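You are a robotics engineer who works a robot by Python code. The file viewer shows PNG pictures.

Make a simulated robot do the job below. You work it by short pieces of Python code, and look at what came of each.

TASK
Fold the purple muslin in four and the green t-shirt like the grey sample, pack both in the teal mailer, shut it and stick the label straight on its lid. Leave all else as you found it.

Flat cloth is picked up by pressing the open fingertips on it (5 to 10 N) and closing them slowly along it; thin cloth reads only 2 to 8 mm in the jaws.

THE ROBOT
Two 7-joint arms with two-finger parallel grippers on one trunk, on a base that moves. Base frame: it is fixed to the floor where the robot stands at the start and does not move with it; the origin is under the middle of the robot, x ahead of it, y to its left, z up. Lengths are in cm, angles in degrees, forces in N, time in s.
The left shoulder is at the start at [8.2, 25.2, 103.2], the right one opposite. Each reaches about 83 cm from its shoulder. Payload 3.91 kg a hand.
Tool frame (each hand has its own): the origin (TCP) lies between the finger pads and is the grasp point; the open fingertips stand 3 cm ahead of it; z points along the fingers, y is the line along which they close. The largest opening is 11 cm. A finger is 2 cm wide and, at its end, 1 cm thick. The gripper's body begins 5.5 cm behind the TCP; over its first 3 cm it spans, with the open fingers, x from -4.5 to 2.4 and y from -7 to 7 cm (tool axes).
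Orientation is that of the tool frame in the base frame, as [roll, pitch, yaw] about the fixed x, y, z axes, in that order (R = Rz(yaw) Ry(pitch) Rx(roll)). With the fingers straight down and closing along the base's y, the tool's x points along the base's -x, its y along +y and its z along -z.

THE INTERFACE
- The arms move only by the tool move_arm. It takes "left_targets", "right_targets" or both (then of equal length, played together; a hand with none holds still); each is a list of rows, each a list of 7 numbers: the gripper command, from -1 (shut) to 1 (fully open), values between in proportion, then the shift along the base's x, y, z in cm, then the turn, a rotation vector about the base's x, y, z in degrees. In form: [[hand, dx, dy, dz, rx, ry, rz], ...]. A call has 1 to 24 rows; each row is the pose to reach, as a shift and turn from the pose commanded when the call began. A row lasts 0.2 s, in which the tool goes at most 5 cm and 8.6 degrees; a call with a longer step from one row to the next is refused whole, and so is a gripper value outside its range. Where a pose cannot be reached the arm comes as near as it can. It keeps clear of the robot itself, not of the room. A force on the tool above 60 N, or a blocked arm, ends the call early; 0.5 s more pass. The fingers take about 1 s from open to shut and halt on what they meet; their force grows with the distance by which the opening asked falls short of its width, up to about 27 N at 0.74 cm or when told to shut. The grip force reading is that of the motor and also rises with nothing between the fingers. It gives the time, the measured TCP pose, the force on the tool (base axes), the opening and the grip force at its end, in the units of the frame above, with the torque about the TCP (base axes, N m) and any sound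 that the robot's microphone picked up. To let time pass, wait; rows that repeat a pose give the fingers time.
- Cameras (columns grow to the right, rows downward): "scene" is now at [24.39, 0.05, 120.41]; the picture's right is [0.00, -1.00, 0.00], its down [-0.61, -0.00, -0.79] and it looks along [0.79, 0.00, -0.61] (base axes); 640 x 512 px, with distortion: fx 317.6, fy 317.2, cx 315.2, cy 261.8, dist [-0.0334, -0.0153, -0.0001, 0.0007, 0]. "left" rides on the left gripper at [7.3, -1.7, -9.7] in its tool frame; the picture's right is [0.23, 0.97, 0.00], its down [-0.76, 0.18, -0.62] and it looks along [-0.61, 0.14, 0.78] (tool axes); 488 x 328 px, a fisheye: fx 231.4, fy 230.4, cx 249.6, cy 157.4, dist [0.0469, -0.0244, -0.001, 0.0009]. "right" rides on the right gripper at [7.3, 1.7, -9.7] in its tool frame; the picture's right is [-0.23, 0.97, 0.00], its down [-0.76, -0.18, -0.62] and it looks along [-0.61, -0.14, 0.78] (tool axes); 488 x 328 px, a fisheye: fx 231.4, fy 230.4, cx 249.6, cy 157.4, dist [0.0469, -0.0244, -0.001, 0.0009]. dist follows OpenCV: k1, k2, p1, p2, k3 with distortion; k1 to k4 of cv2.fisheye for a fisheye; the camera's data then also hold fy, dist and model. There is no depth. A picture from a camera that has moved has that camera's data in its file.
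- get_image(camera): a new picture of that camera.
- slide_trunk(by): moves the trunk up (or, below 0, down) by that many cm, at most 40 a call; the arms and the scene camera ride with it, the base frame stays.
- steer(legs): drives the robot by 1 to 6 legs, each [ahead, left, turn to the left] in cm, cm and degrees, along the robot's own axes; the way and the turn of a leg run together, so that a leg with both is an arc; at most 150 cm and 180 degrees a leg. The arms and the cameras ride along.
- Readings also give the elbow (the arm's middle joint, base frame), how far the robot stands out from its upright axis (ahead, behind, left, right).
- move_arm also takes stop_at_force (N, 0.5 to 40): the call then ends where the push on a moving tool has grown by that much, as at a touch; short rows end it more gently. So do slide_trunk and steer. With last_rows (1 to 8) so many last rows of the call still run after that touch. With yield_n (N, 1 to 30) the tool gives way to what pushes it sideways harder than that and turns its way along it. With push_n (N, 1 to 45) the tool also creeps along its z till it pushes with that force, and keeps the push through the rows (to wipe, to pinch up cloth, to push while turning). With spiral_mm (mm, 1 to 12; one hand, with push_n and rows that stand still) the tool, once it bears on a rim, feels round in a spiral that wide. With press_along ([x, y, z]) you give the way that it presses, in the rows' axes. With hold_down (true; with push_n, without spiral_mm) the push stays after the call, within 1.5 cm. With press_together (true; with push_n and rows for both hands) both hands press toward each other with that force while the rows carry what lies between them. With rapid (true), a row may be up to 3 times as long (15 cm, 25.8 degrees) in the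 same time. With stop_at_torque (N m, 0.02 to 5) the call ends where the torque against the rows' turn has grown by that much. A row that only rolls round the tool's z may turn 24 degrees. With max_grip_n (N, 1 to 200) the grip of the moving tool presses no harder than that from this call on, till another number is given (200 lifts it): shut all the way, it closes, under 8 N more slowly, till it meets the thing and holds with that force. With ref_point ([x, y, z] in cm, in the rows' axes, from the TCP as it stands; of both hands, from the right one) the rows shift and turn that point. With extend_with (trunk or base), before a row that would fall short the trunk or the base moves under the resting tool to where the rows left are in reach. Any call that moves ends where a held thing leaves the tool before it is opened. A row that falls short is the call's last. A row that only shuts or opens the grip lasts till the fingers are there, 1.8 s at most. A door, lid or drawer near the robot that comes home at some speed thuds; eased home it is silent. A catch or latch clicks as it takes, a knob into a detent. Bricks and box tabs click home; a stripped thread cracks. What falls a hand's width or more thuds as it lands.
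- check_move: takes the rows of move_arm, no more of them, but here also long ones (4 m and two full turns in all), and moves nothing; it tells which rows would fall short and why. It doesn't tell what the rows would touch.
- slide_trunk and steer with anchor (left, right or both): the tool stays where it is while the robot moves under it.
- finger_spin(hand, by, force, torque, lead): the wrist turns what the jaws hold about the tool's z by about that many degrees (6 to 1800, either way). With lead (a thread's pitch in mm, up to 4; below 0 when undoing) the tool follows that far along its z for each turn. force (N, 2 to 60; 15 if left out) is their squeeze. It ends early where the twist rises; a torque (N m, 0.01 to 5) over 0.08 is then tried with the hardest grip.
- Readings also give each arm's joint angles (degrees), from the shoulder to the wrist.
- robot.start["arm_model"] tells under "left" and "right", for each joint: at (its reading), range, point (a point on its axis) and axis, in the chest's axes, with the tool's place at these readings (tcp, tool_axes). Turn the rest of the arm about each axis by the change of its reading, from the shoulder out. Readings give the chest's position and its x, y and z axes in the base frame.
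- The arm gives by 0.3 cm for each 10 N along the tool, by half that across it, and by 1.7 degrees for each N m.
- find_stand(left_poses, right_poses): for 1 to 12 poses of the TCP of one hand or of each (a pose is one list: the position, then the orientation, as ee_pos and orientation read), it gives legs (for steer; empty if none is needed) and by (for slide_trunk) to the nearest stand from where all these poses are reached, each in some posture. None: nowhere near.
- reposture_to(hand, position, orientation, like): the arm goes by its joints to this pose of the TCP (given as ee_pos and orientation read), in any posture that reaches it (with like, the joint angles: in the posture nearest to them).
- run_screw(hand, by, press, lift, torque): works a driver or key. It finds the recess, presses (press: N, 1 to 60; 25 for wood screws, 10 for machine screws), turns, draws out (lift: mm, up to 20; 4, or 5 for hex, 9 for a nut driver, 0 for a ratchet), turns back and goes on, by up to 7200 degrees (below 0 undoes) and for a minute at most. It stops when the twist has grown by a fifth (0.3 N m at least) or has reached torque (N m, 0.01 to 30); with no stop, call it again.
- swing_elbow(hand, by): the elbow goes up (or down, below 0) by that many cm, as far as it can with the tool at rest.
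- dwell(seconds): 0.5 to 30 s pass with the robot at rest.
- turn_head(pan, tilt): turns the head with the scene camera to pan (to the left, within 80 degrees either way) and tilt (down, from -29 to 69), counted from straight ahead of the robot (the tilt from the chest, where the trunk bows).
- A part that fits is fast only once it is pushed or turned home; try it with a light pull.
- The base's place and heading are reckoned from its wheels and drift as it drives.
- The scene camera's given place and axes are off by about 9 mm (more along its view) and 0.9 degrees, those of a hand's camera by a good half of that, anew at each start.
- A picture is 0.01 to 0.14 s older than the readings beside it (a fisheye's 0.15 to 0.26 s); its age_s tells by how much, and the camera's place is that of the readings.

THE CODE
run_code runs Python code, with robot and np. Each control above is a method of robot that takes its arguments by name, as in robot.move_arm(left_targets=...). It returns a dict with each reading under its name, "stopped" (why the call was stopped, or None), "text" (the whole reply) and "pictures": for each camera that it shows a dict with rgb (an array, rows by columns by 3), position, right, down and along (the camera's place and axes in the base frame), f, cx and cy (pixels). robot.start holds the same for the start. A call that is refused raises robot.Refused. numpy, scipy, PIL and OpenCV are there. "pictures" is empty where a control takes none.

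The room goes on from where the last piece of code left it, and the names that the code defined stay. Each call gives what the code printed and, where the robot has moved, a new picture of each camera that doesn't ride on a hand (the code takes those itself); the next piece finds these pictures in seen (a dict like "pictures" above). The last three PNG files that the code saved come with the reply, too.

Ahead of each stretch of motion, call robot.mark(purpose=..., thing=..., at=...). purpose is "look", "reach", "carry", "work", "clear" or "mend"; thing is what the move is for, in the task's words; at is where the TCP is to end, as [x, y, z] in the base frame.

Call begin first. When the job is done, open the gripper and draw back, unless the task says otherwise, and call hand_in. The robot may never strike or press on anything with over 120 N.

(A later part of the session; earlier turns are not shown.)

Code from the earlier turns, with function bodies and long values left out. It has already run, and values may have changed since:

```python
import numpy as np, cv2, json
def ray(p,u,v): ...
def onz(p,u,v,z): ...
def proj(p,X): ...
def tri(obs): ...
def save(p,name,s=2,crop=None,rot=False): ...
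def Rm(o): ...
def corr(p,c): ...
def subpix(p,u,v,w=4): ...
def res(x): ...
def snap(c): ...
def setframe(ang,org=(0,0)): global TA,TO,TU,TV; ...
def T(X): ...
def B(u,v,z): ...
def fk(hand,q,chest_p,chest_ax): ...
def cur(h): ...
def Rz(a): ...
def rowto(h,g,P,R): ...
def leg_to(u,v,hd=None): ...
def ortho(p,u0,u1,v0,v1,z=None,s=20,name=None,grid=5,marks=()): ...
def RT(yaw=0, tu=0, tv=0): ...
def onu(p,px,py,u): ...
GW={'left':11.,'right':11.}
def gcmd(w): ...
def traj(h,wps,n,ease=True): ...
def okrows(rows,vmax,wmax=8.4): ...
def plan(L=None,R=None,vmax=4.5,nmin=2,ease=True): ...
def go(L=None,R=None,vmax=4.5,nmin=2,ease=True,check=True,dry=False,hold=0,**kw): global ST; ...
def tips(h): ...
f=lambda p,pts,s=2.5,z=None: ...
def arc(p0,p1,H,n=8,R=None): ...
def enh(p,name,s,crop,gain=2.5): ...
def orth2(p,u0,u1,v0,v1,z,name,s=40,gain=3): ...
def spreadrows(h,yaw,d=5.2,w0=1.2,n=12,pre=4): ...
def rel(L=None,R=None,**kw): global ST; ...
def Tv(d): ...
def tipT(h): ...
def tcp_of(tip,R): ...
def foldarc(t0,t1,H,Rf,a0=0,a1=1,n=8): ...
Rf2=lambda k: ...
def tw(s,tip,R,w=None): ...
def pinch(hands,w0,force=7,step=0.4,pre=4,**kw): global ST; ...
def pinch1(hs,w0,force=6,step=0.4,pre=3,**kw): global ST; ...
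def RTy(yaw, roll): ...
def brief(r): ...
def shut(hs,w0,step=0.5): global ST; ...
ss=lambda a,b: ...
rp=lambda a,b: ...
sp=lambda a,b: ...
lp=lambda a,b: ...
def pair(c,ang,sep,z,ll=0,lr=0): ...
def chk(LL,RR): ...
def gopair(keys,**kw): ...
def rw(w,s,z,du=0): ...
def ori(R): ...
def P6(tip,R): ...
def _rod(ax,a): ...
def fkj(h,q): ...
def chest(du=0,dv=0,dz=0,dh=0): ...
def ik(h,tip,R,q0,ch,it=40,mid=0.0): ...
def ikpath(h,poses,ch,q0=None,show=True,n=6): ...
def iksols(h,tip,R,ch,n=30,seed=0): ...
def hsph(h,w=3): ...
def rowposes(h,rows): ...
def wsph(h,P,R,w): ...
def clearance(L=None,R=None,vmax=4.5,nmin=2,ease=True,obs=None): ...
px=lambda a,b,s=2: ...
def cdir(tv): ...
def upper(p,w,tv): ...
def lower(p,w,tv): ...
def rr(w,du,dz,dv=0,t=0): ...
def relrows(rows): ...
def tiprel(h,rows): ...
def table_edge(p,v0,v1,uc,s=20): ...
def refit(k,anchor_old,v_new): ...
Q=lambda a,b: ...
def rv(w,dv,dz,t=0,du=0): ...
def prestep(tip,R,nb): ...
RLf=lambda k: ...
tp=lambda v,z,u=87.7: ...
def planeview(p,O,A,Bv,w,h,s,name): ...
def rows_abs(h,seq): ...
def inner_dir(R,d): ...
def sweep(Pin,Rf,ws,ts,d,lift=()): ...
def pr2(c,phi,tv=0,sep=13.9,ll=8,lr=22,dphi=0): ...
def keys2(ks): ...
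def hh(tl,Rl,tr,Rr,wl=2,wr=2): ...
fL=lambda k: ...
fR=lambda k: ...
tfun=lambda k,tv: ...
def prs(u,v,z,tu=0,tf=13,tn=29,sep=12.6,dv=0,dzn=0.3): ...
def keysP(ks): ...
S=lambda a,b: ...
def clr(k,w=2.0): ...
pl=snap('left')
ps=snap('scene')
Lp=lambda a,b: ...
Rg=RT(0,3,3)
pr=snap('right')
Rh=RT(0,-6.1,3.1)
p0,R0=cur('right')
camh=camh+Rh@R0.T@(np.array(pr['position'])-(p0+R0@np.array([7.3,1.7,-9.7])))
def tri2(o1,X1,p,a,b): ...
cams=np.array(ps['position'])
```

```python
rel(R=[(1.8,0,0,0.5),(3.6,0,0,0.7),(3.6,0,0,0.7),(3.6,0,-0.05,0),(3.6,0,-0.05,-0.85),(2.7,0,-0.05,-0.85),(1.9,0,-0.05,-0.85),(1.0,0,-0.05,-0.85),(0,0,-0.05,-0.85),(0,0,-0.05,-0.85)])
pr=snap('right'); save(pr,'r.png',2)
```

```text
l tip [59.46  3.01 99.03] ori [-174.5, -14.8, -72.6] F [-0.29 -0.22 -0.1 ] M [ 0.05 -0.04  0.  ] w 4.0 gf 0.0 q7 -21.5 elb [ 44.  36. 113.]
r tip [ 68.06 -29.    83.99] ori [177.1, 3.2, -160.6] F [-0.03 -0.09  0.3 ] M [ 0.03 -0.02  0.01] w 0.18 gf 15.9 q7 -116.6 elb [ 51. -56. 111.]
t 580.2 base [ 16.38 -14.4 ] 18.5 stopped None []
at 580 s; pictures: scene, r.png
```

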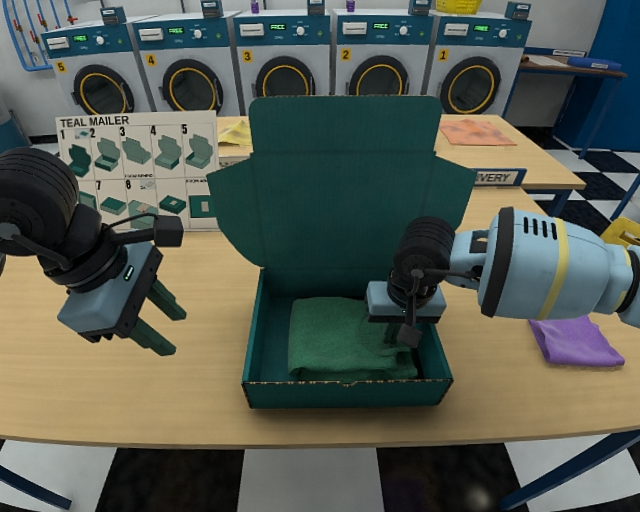

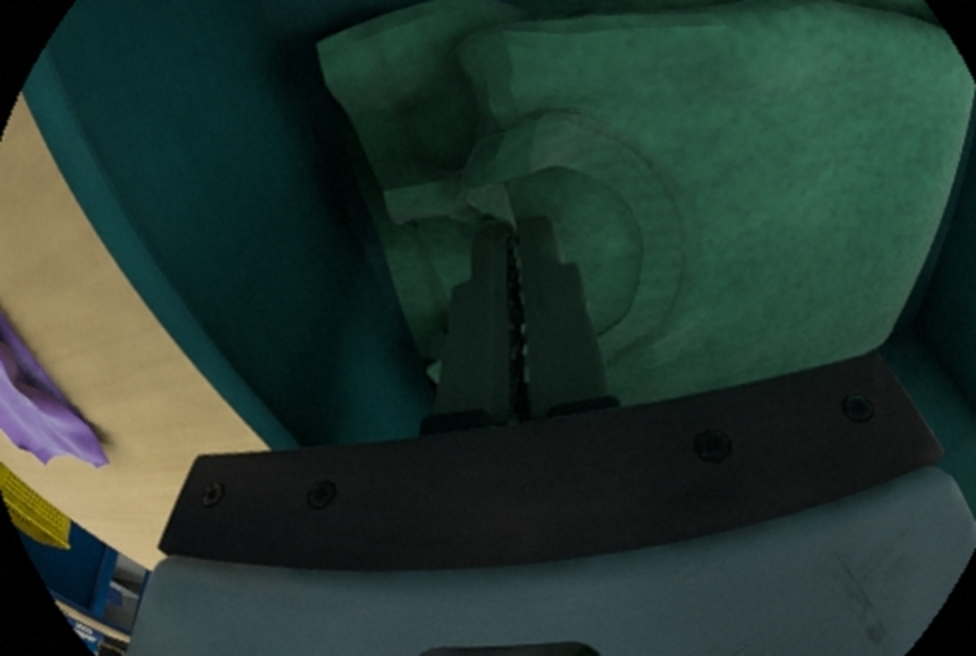

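```python
R=[tw(0.4,(68.2,-29.6,86.8),RT(0,-1,3)),tw(0.75,(68.3,-31.4,86.8),RT(0,-6,3)),tw(1,(68.3,-31.7,85.5),RT(0,-8,3))]
clearance(None,R)
go(None,R,vmax=1.4)
pr=snap('right'); save(pr,'r.png',2); ps=snap('scene'); orth2(ps,57,82,-37,-3,85.0,'o2.png',s=26,gain=2)
```

```text
n 2 hand-hand [22. 21.] {('front', 'r'): (5.5, 1), ('wr', 'r'): (0.6, 1)}
rows 6
l tip [59.46  3.01 99.03] ori [-174.5, -14.8, -72.6] F [ 0.03 -0.22  0.1 ] M [ 0.05  0.   -0.01] w 4.0 gf 0.1 q7 -21.5 elb [ 44.  36. 113.]
r tip [ 68.34 -31.63  85.4 ] ori [-172.1, 2.9, -161.0] F [-0.41  0.04 -0.2 ] M [ 0.06 -0.05  0.02] w 0.18 gf 15.8 q7 -114.6 elb [ 51. -55. 113.]
t 581.9 base [ 16.38 -14.4 ] 18.5 stopped None []
at 582 s; pictures: scene, r.png, o2.png
```

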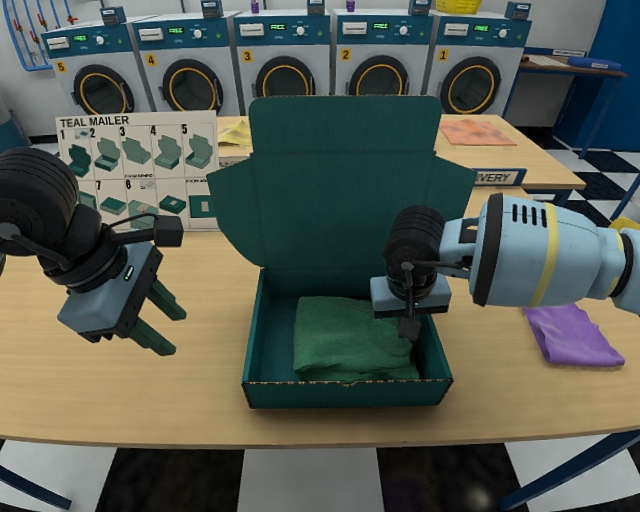

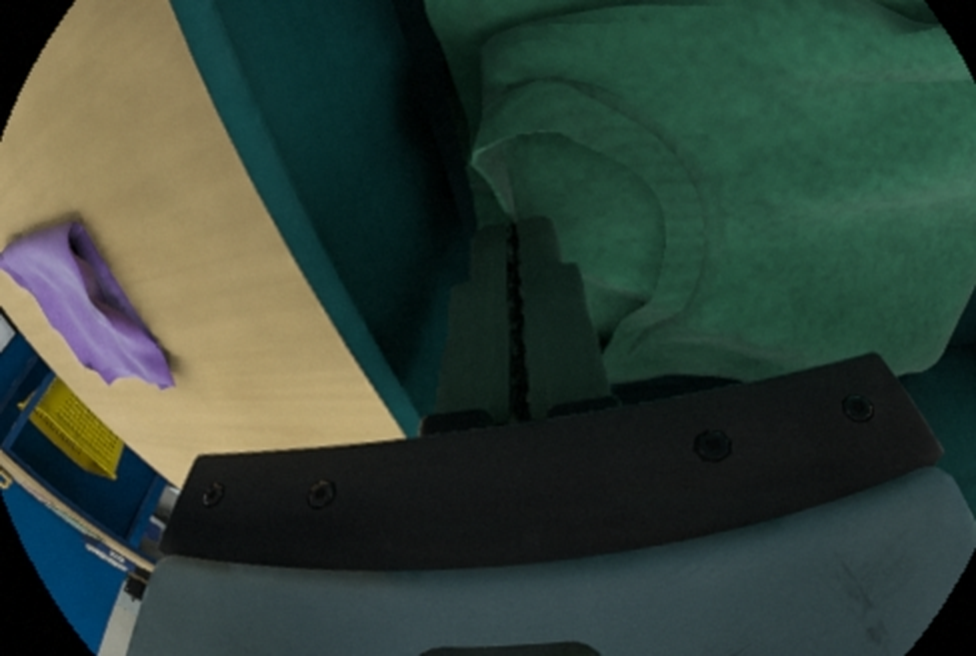

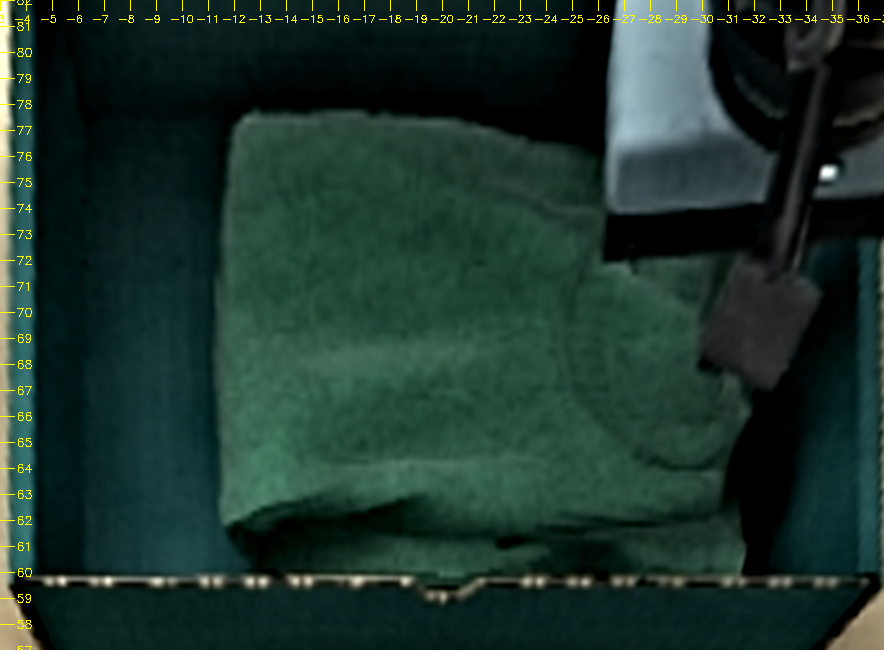

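```python
rel(R=[(1.5,0,0.45,0),(1.5,0,0.45,1.5),(1.5,0,0.5,4.0),(1.5,-0.3,0.3,7)])
R=[tw(0.4,(66,-32.5,96.5),RT(-30,2,4)),tw(1,(60.5,-34.5,98),RT(-90,18,8),4.6)]
clearance(None,R)
robot.mark(purpose='reach',thing='purple muslin',at=list(map(float,B(62,-70,86))))
go(None,R)
ps=snap('scene'); pr=snap('right'); save(pr,'r.png',2); orth2(ps,57,82,-37,-3,85.0,'o2.png',s=26,gain=2); ortho(ps,55,85,-80,-50,z=82.6,s=26,name='o.png')
```

```text
l tip [59.46  3.01 99.01] ori [-174.5, -14.8, -72.6] F [ 0.06 -0.13  0.2 ] M [ 0.05  0.02 -0.02] w 4.0 gf 0.1 q7 -21.5 elb [ 44.  36. 113.]
r tip [ 67.99 -31.3   92.44] ori [-172.2, 2.9, -161.0] F [-0.06  0.13  0.1 ] M [-0.02 -0.02  0.01] w 1.52 gf 0.1 q7 -114.3 elb [ 51. -55. 116.]
t 583.2 base [ 16.38 -14.4 ] 18.5 stopped None []
n 19 hand-hand [21. 21. 21. 22. 22. 22. 22. 22. 22. 22. 22. 23. 23. 23. 24. 24. 25. 25. 25.] {('wr', 'r'): (2.5, 0)}
rows 19
l tip [59.47  3.01 99.02] ori [-174.5, -14.8, -72.6] F [-0.   -0.32  0.1 ] M [0.07 0.02 0.  ] w 4.0 gf 0.1 q7 -21.5 elb [ 44.  36. 113.]
r tip [ 60.58 -34.55  98.03] ori [171.6, -17.6, 112.2] F [ 0.12 -0.25  0.4 ] M [0.03 0.02 0.02] w 4.59 gf 0.1 q7 -29.2 elb [ 41. -67. 116.]
t 587.5 base [ 16.38 -14.4 ] 18.5 stopped None []
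at 588 s; pictures: scene, r.png, o2.png, o.png
```

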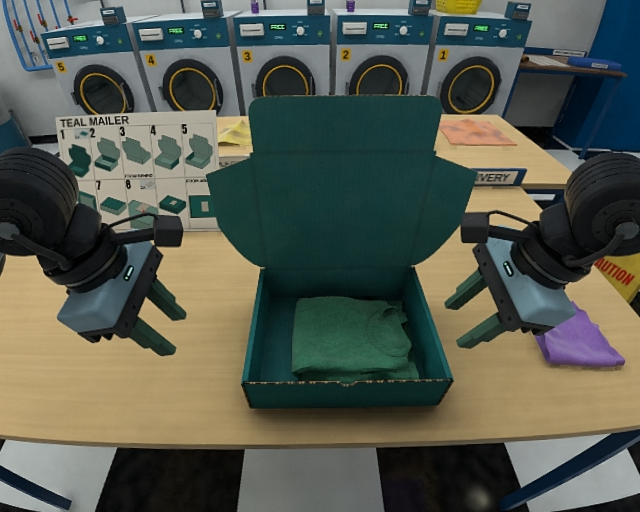

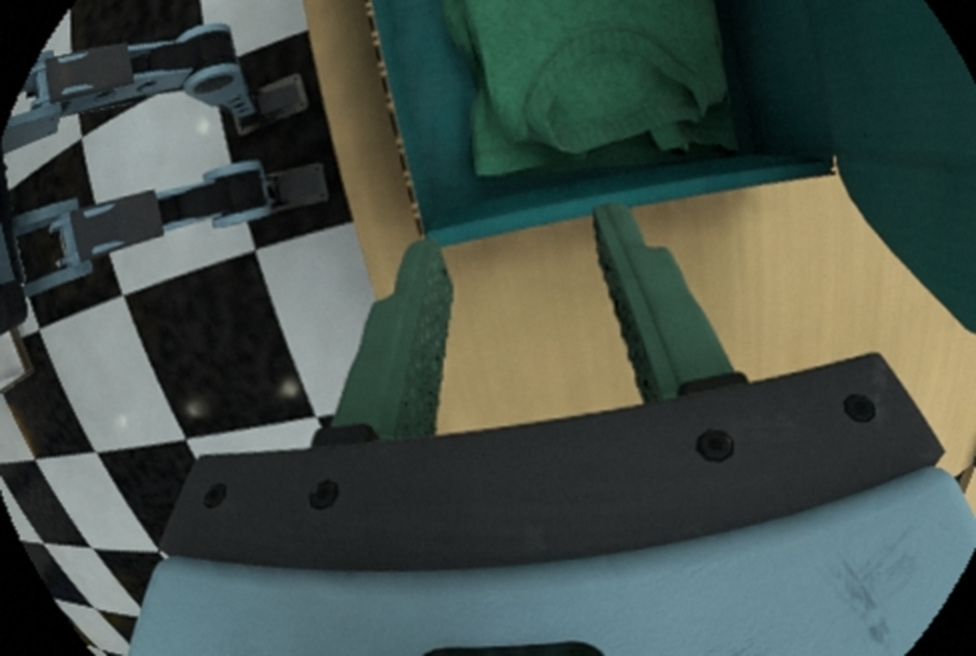

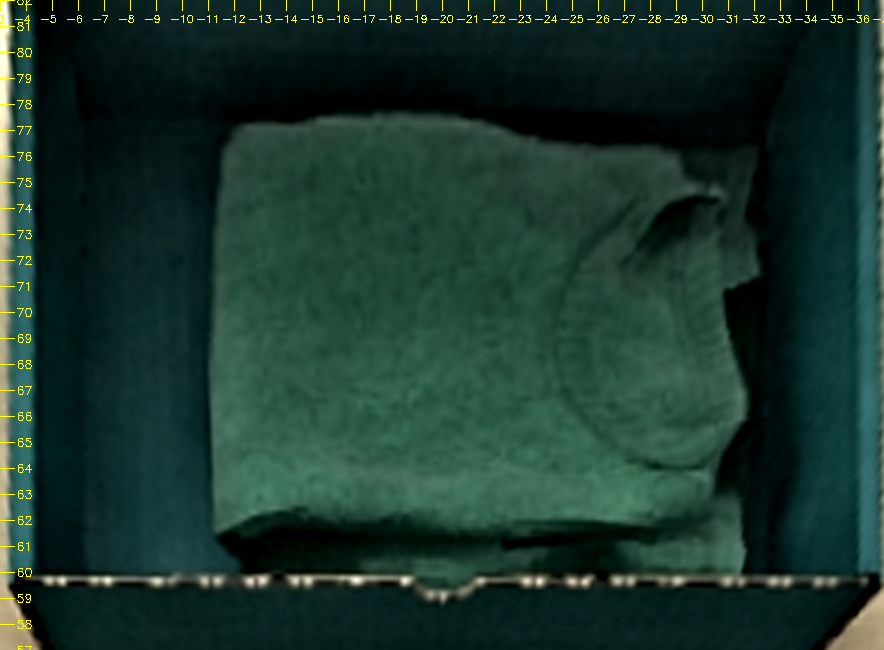

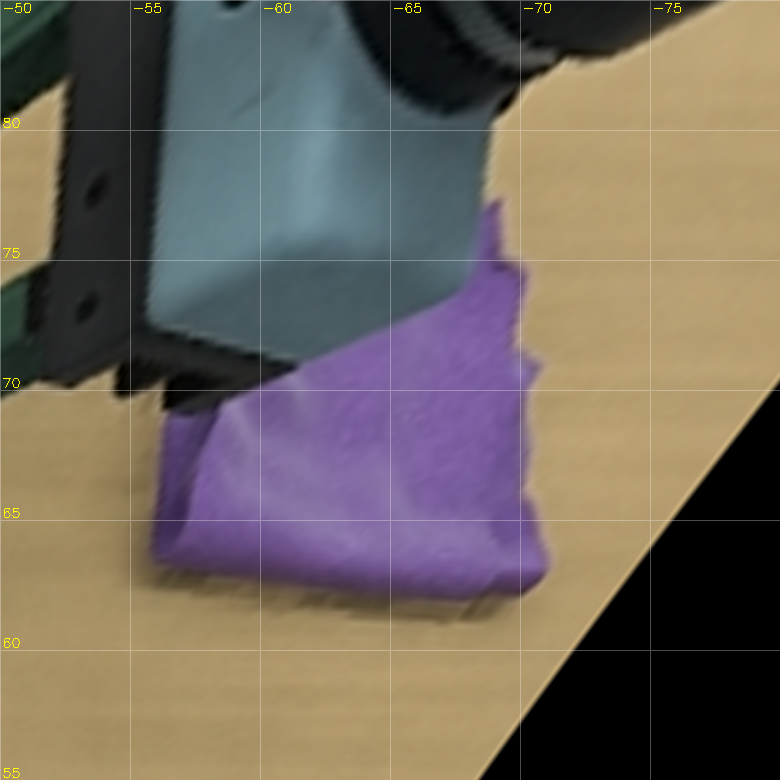

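```python
nb=(17.5,-50,0)
ST=robot.steer(legs=[leg_to(17.5,-50,TA)]); brief(ST)
ps=snap('scene'); ortho(ps,55,85,-80,-50,z=82.6,s=26,name='o.png')
print(np.round(f(ps,[],2),1), table_edge(ps,-80,-40,51.5))
```

```text
l tip [ 60.04 -32.44  99.04] ori [-174.5, -14.8, -72.0] F [-0.03 -0.09  0.2 ] M [ 0.04  0.01 -0.01] w 4.0 gf 0.0 q7 -21.5 elb [ 45.   0. 113.]
r tip [ 61.5  -69.99  98.03] ori [171.6, -17.6, 112.8] F [ 0.15 -0.79  0.3 ] M [0.09 0.01 0.02] w 4.59 gf 0.1 q7 -29.2 elb [  42. -103.  116.]
t 591.5 base [ 16.74 -50.15] 18.9 stopped None []
[] (array([-0. , 51.1]), np.int64(30), 33)
at 591 s; pictures: scene, o.png
```

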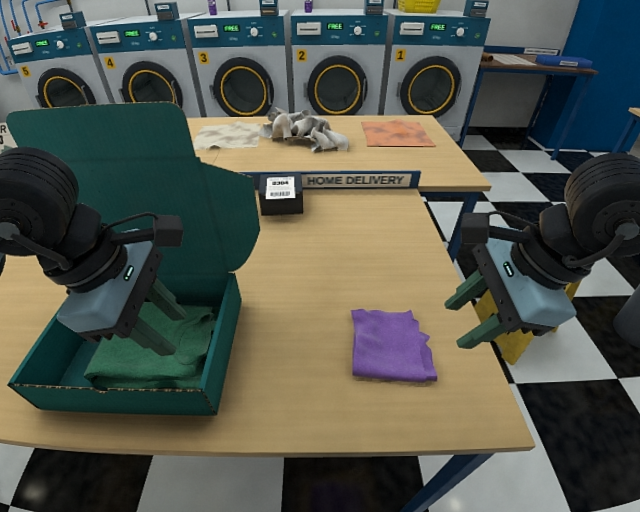

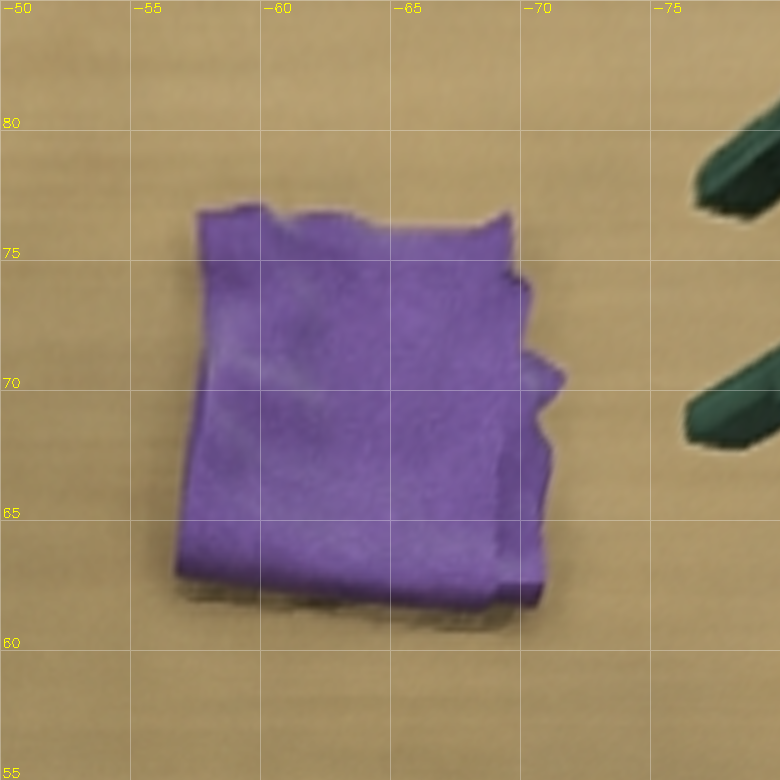

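```python
ps_lab1=ps
Zm=Rz(-5)
RLm=lambda t:Zm@RT(90,-22,t); RRm=lambda t:Zm@RT(-90,23,t)
tl=np.array([63.9,-58.3,86.5]); tr=np.array([63.0,-68.6,86.2])
print(hh(tl,RLm(6),tr,RRm(6),4,4))
L=[tw(0.55,(62.5,-50,96),Rz(-3)@RT(90,-21,6)),tw(1,tl,RLm(6),4.0)]
R=[tw(1,tr,RRm(6),4.0)]
clearance(L,R); go(L,R,dry=True)
```

```text
1.4
n 10 hand-hand [24. 21. 18. 14. 11.  8.  5.  3.  2.  1.] {}
CHECK n= 10 every row is in reach
at 591 s; pictures: scene
```

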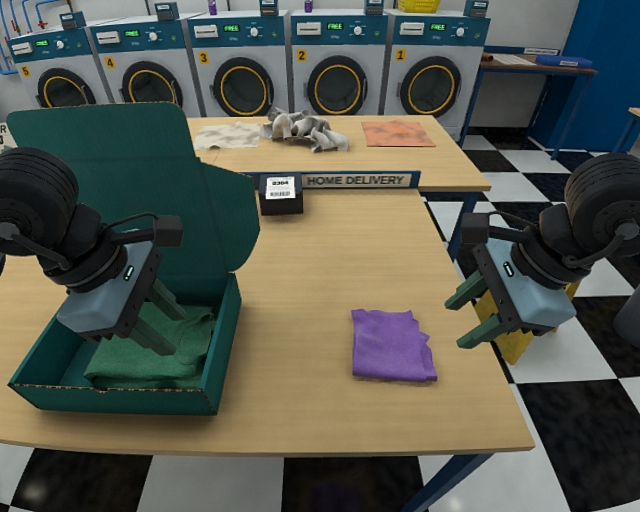

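```python
RLm=lambda t:Zm@RT(90,-21,t); RRm=lambda t:Zm@RT(-90,22,t)
L=[tw(0.55,(62.5,-50,96),Rz(-3)@RT(90,-20,6)),tw(1,tl,RLm(6),4.0)]
R=[tw(1,tr,RRm(6),4.0)]
go(L,R)
pl=snap('left'); pr=snap('right'); orth2(pl,58,80,-74,-53,83,'l.png',s=36,gain=1.6); orth2(pr,58,80,-75,-54,82.7,'r.png',s=36,gain=1.6)
```

```text
rows 10
l tip [ 63.93 -58.28  86.44] ori [-173.5, -20.7, -78.2] F [-0.04 -0.41  0.3 ] M [0.09 0.   0.  ] w 4.0 gf 0.0 q7 -15.8 elb [ 54. -20. 106.]
r tip [ 63.05 -68.61  86.21] ori [173.4, -21.8, 106.9] F [-0.1 -0.6  0.7] M [ 0.05 -0.02  0.01] w 4.0 gf 0.1 q7 -26.7 elb [  43. -102.  110.]
t 593.9 base [ 16.74 -50.17] 18.9 stopped None []
at 594 s; pictures: scene, l.png, r.png
```

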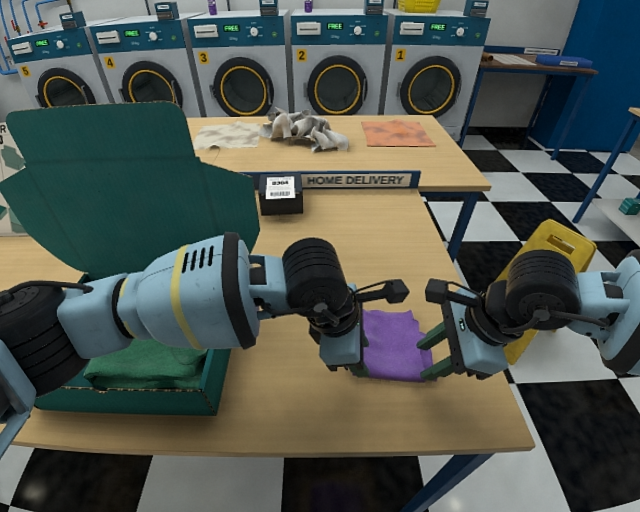

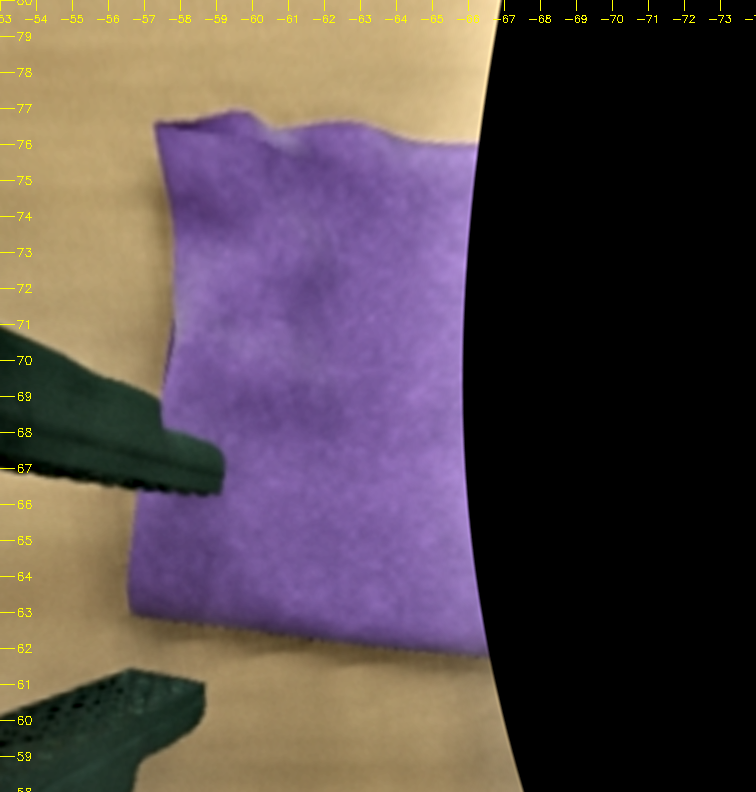

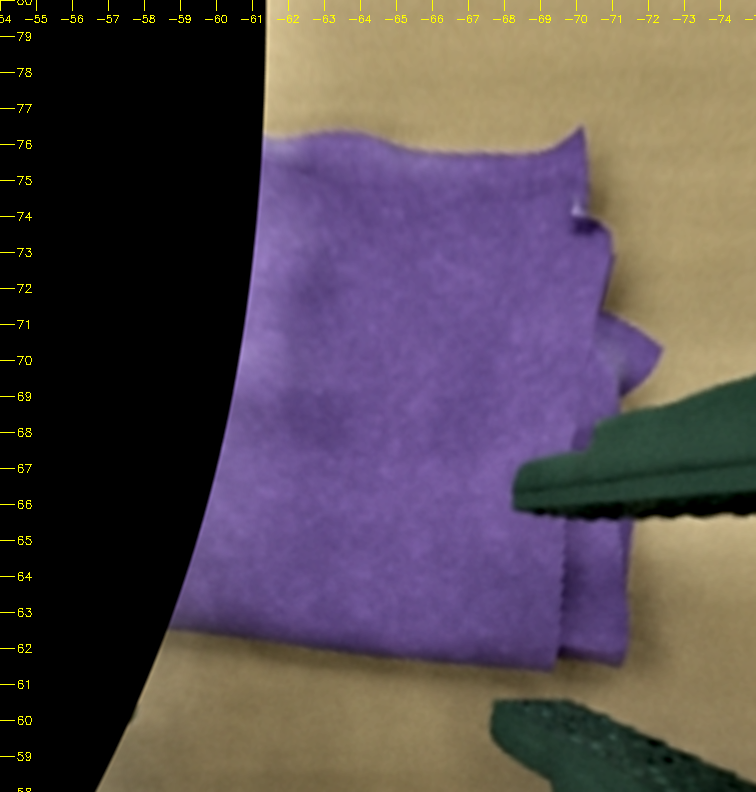

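```python
RLm=lambda t:Zm@RT(90,-22,t); RRm=lambda t:Zm@RT(-90,23,t)
tl=np.array([63.95,-58.4,83.15]); tr=np.array([62.65,-68.25,82.9])
print(hh(tl,RLm(5.5),tr,RRm(5.5),4,4))
go([tw(1,tl,RLm(5.5),4.0)],[tw(1,tr,RRm(5.5),4.0)],vmax=1.5)
rel(L=[(4,0.05*k,0,0) for k in range(1,4)],R=[(4,0.05*k,0,0) for k in range(1,4)],push_n=3.5,press_along=[0,0,-1])
for h in('left','right'): print(h,[T(x).round(2) for x in tips(h)])
pl=snap('left'); pr=snap('right'); save(pl,'l.png',2); save(pr,'r.png',2)
```

```text
1.0
rows 4
l tip [ 63.88 -58.37  83.2 ] ori [-173.9, -21.8, -78.0] F [-0.1  -0.28  0.3 ] M [ 0.08 -0.01  0.  ] w 4.0 gf 0.1 q7 -17.4 elb [ 54. -20. 104.]
r tip [ 62.61 -68.18  82.87] ori [174.1, -22.8, 106.6] F [ 0.18 -0.7   0.7 ] M [0.06 0.03 0.03] w 4.0 gf 0.1 q7 -27.3 elb [  43. -102.  109.]
t 595.2 base [ 16.74 -50.17] 18.9 stopped None []
l tip [ 64.01 -58.37  82.88] ori [-174.0, -21.8, -78.0] F [-1.23  0.11  2.1 ] M [ 0.07  0.12 -0.02] w 4.0 gf 0.4 q7 -18.0 elb [ 54. -20. 104.]
r tip [ 62.79 -68.19  82.58] ori [174.0, -22.8, 106.7] F [ 0.05 -0.76  0.2 ] M [0.09 0.   0.02] w 4.0 gf 0.1 q7 -27.6 elb [  43. -101.  109.]
t 596.3 base [ 16.73 -50.16] 18.9 stopped None []
left [array([ 65.88, -59.46,  83.45]), array([ 66.11, -57.62,  82.7 ]), array([ 61.91, -59.11,  83.06]), array([ 62.15, -57.27,  82.31])]
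right [array([ 60.84, -67.09,  82.77]), array([ 60.76, -68.94,  82.  ]), array([ 64.81, -67.43,  83.16]), array([ 64.73, -69.28,  82.38])]
at 596 s; pictures: scene, l.png, r.png
```

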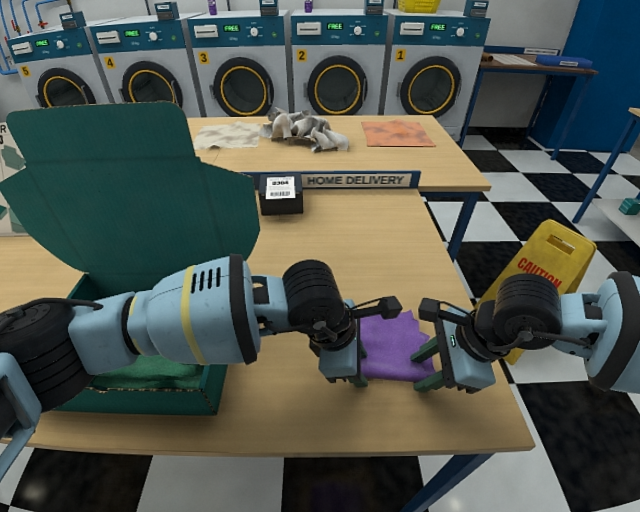

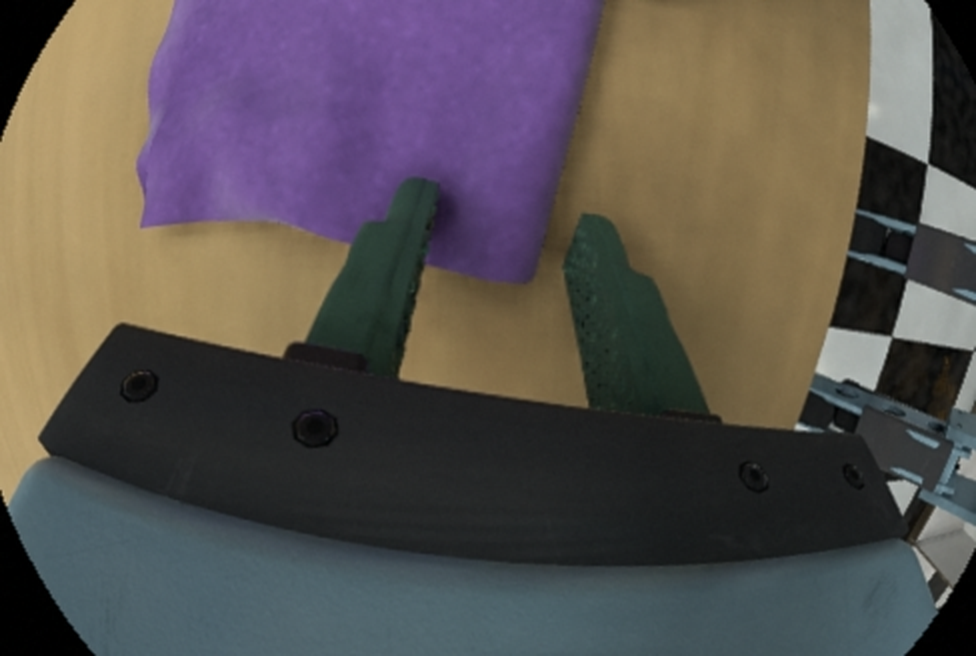

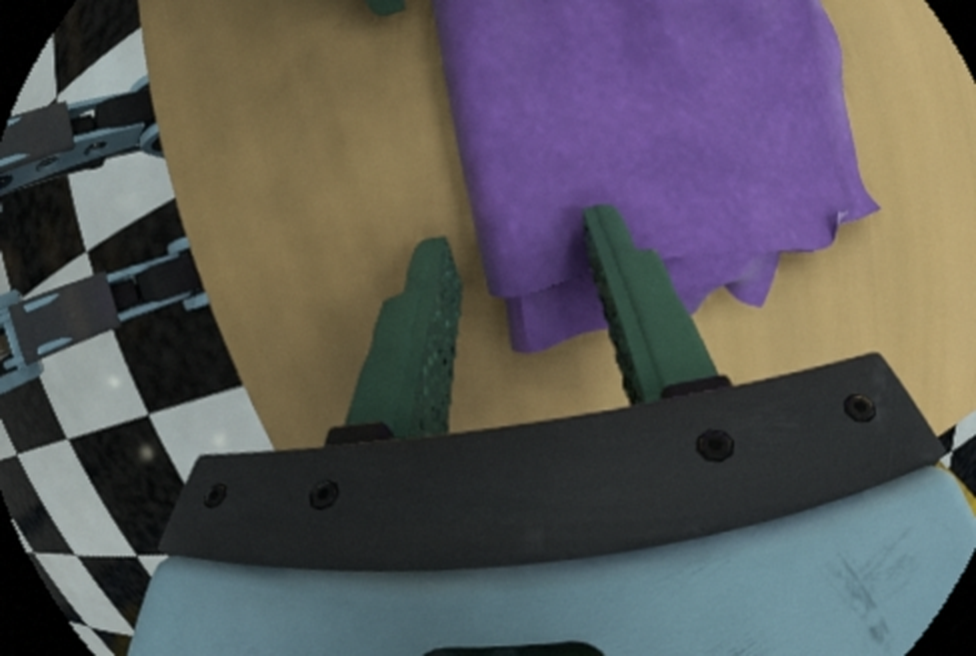

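```python
ws=[3.5,3.0,2.5,2.0,1.5,1.0,0]
ts=[np.degrees(np.arcsin(0.5/(max(w,1.1)+1))) for w in ws]
sl=sweep((66.0,-58.54,83.1),RLm,ws,ts,(1,0,0)); sr=sweep((64.77,-68.35,82.62),RRm,ws,ts,(1,0,0))
for s_ in(sl,sr):
    tp_,R_,w=s_[-1]; s_+=[(tp_,R_,0),(tp_+[0.1,0,0.8],R_,0),(tp_+[0.3,0,2.2],R_,0),(tp_+[0.9,0,4.2],R_,0)]
a=dict(left_targets=rows_abs('left',sl),right_targets=rows_abs('right',sr))
t=robot.check_move(**a)['text']; print(t)
if 'every' in t:
    robot.mark(purpose='work',thing='purple muslin',at=list(map(float,B(*tcp_of(sr[-1][0],sr[-1][1])))))
    ST=robot.move_arm(**a); GW['left']=GW['right']=0; brief(ST)
pl=snap('left'); pr=snap('right'); save(pl,'l.png',2); save(pr,'r.png',2)
```

```text
every row is in reach
l tip [ 66.39 -58.64  87.03] ori [-165.4, -21.7, -81.3] F [ 0.02 -2.66  0.  ] M [ 0.    0.03 -0.04] w 0.26 gf 27.4 q7 -16.2 elb [ 54. -20. 106.]
r tip [ 65.07 -68.3   86.69] ori [165.4, -22.5, 109.7] F [0.53 1.51 0.  ] M [0.13 0.02 0.08] w 1.0 gf 26.9 q7 -25.0 elb [  42. -102.  110.]
t 599.6 base [ 16.74 -50.17] 18.9 stopped None []
at 600 s; pictures: scene, l.png, r.png
```

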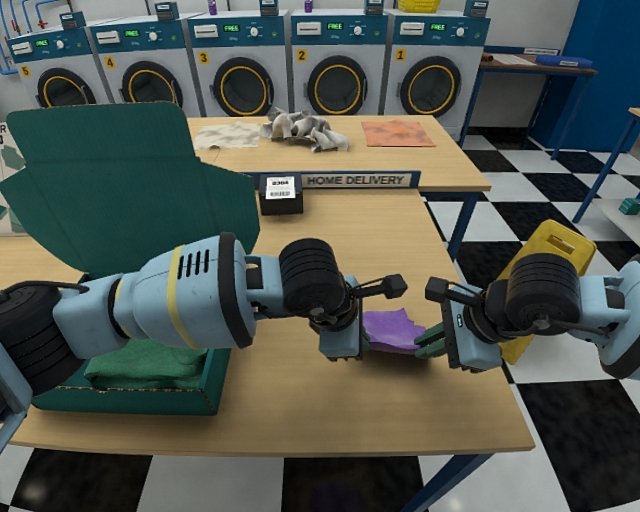

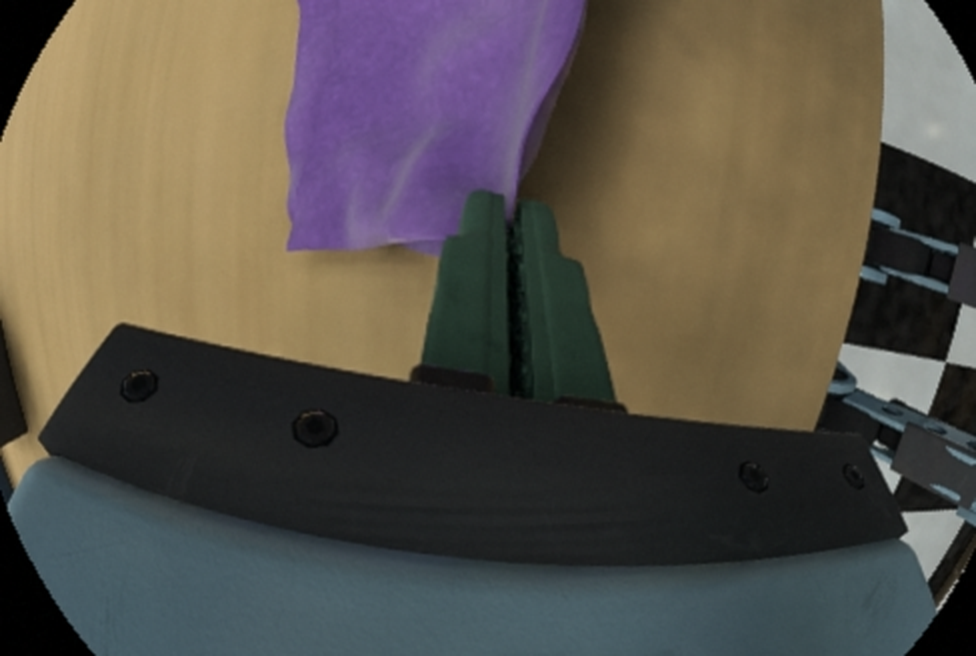

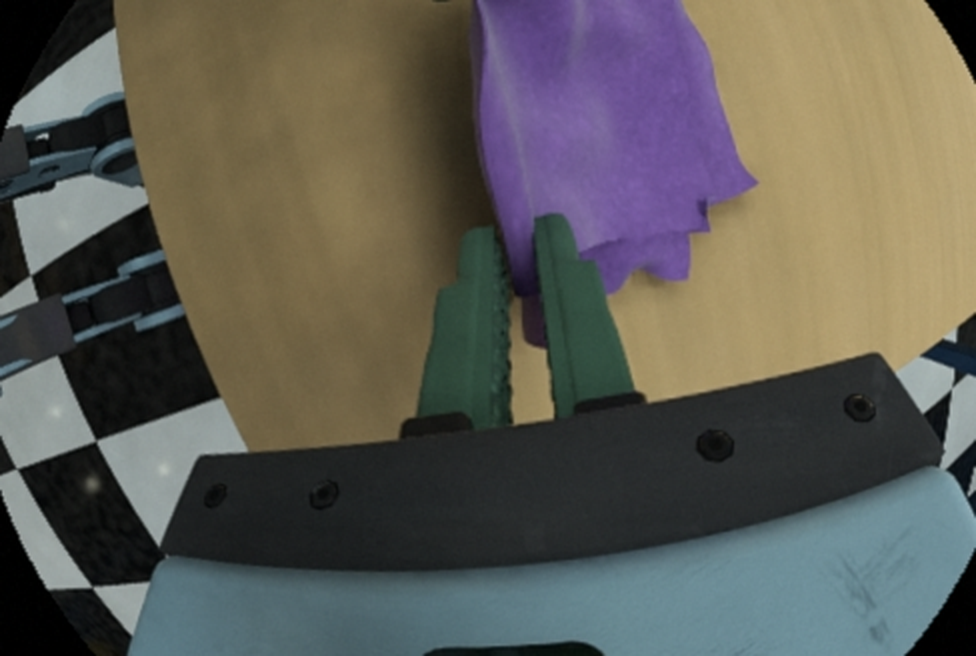

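```python
def prm(u,v,z,tv=14,yaw=0,sep=9.45,ll=22,lr=23,du=0.35):
    Z=Rz(yaw); d=np.array([-np.sin(np.radians(yaw)),np.cos(np.radians(yaw)),0])
    c=np.array([u,v,z],float)
    return (c+d*sep/2+[du/2,0,0.2],Z@RT(90,-ll,tv)),(c-d*sep/2-[du/2,0,0.2],Z@RT(-90,lr,tv))
L,R=keysP([(0.3,prm(68.3,-63.3,92.5,12,-5,du=0.45)),(0.6,prm(69,-61,99,12,-3)),(1,prm(67,-52,106.5,16,0))])
clearance(L,R)
robot.mark(purpose='carry',thing='purple muslin',at=list(map(float,B(63,-20.5,90))))
go(L,R,vmax=2.8)
ps=snap('scene'); save(ps,'s.png',5,(220,190,440,390)); pl=snap('left'); pr=snap('right'); save(pl,'l.png',2); save(pr,'r.png',2)
```

```text
n 8 hand-hand [1. 1. 1. 1. 1. 1. 1. 1.] {}
rows 13
l tip [ 67.21 -47.15 106.71] ori [-162.7, -21.1, -76.9] F [ 0.12 -0.57  0.  ] M [0.1  0.04 0.  ] w 0.26 gf 26.5 q7 -15.3 elb [ 53. -11. 116.]
r tip [ 66.86 -56.7  106.33] ori [162.7, -21.9, 115.9] F [ 1.22 -1.06  0.2 ] M [0.13 0.15 0.12] w 1.0 gf 27.3 q7 -18.0 elb [ 51. -93. 119.]
t 602.7 base [ 16.74 -50.17] 18.9 stopped None []
at 604 s; pictures: scene, s.png, l.png, r.png
```

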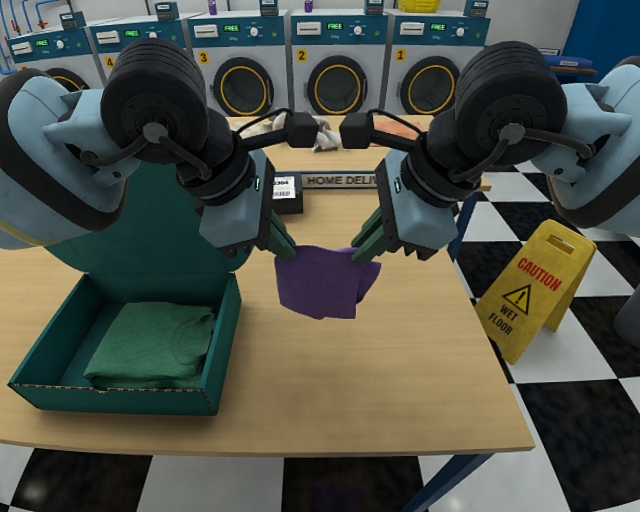

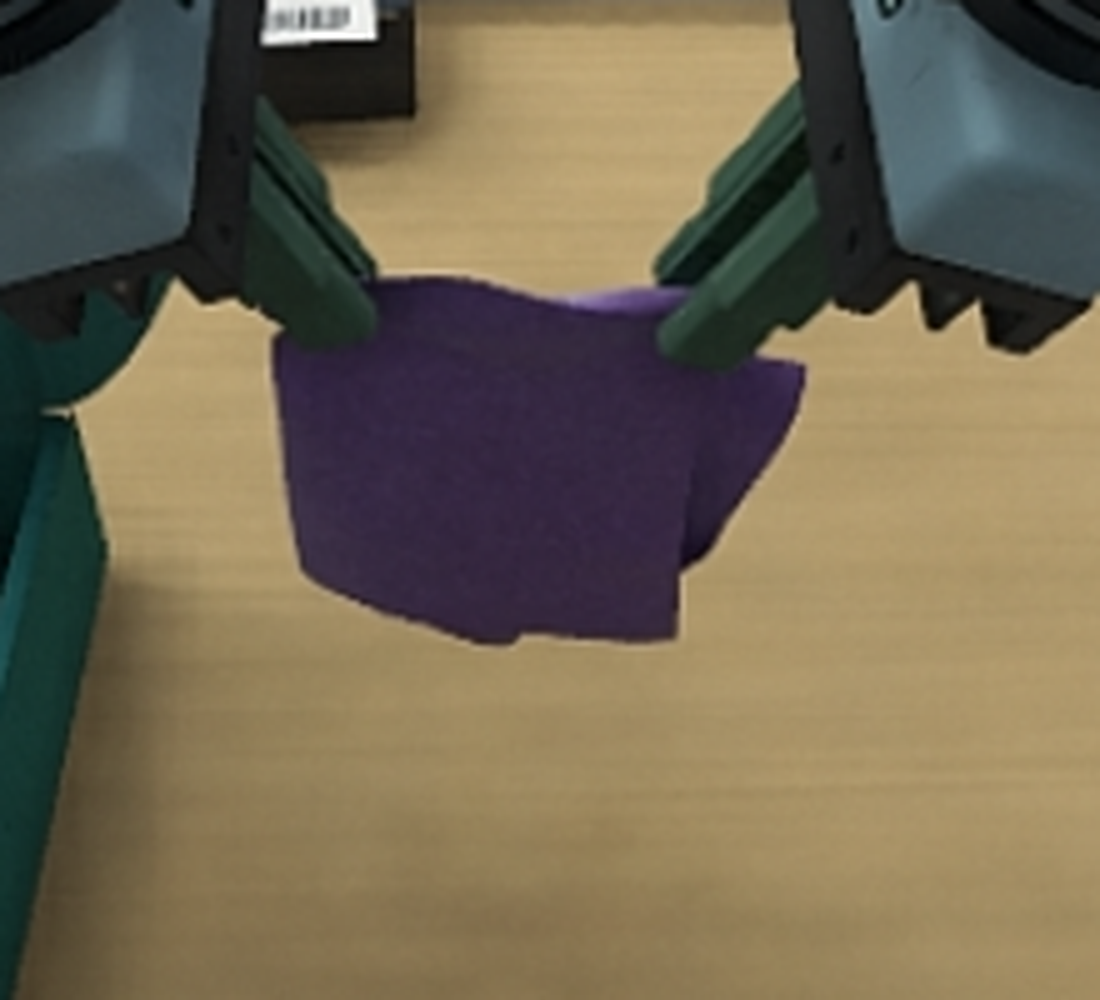

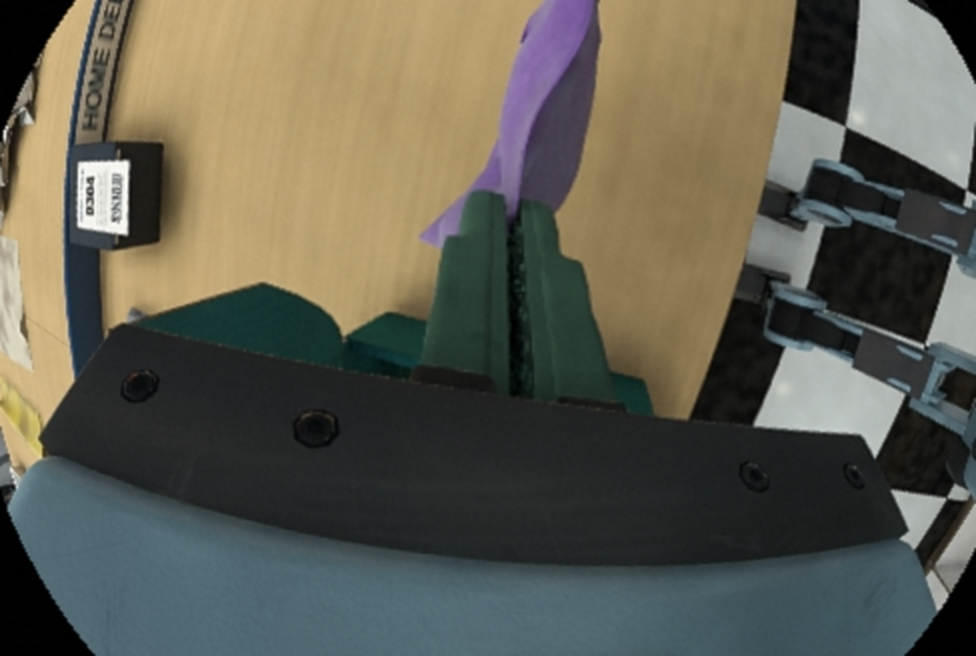

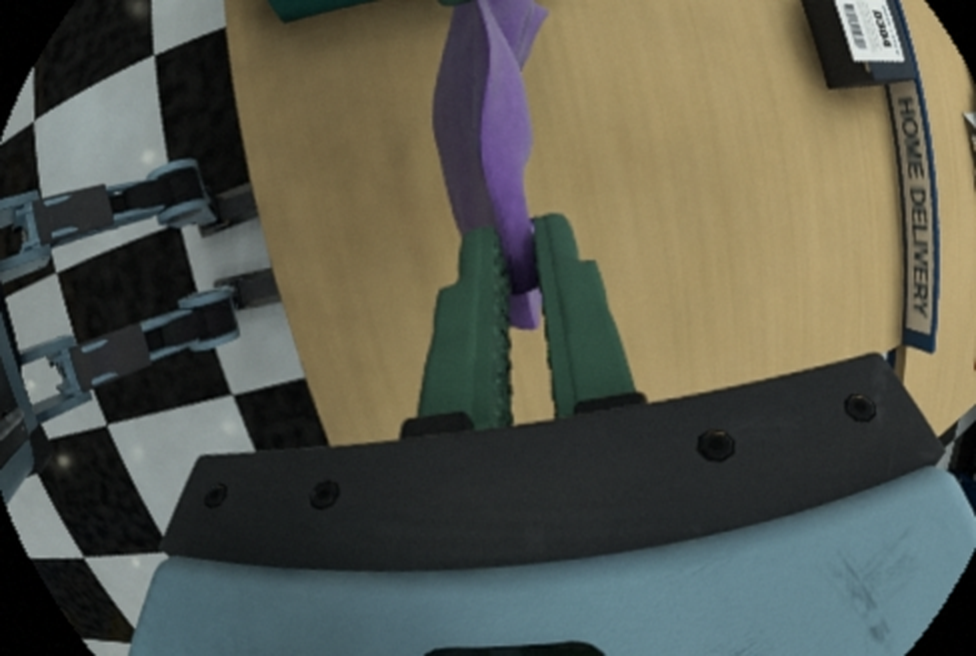

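```python
lab=dict(s=ps_lab1,l=pl,r=pr,s2=ps)
save(ps_lab1,'s.png',14,(250,165,320,222)); save(pl,'l.png',14,(25,62,95,132)); save(pr,'r.png',14,(395,0,470,55))
```

```text
at 604 s; pictures: s.png, l.png, r.png
```

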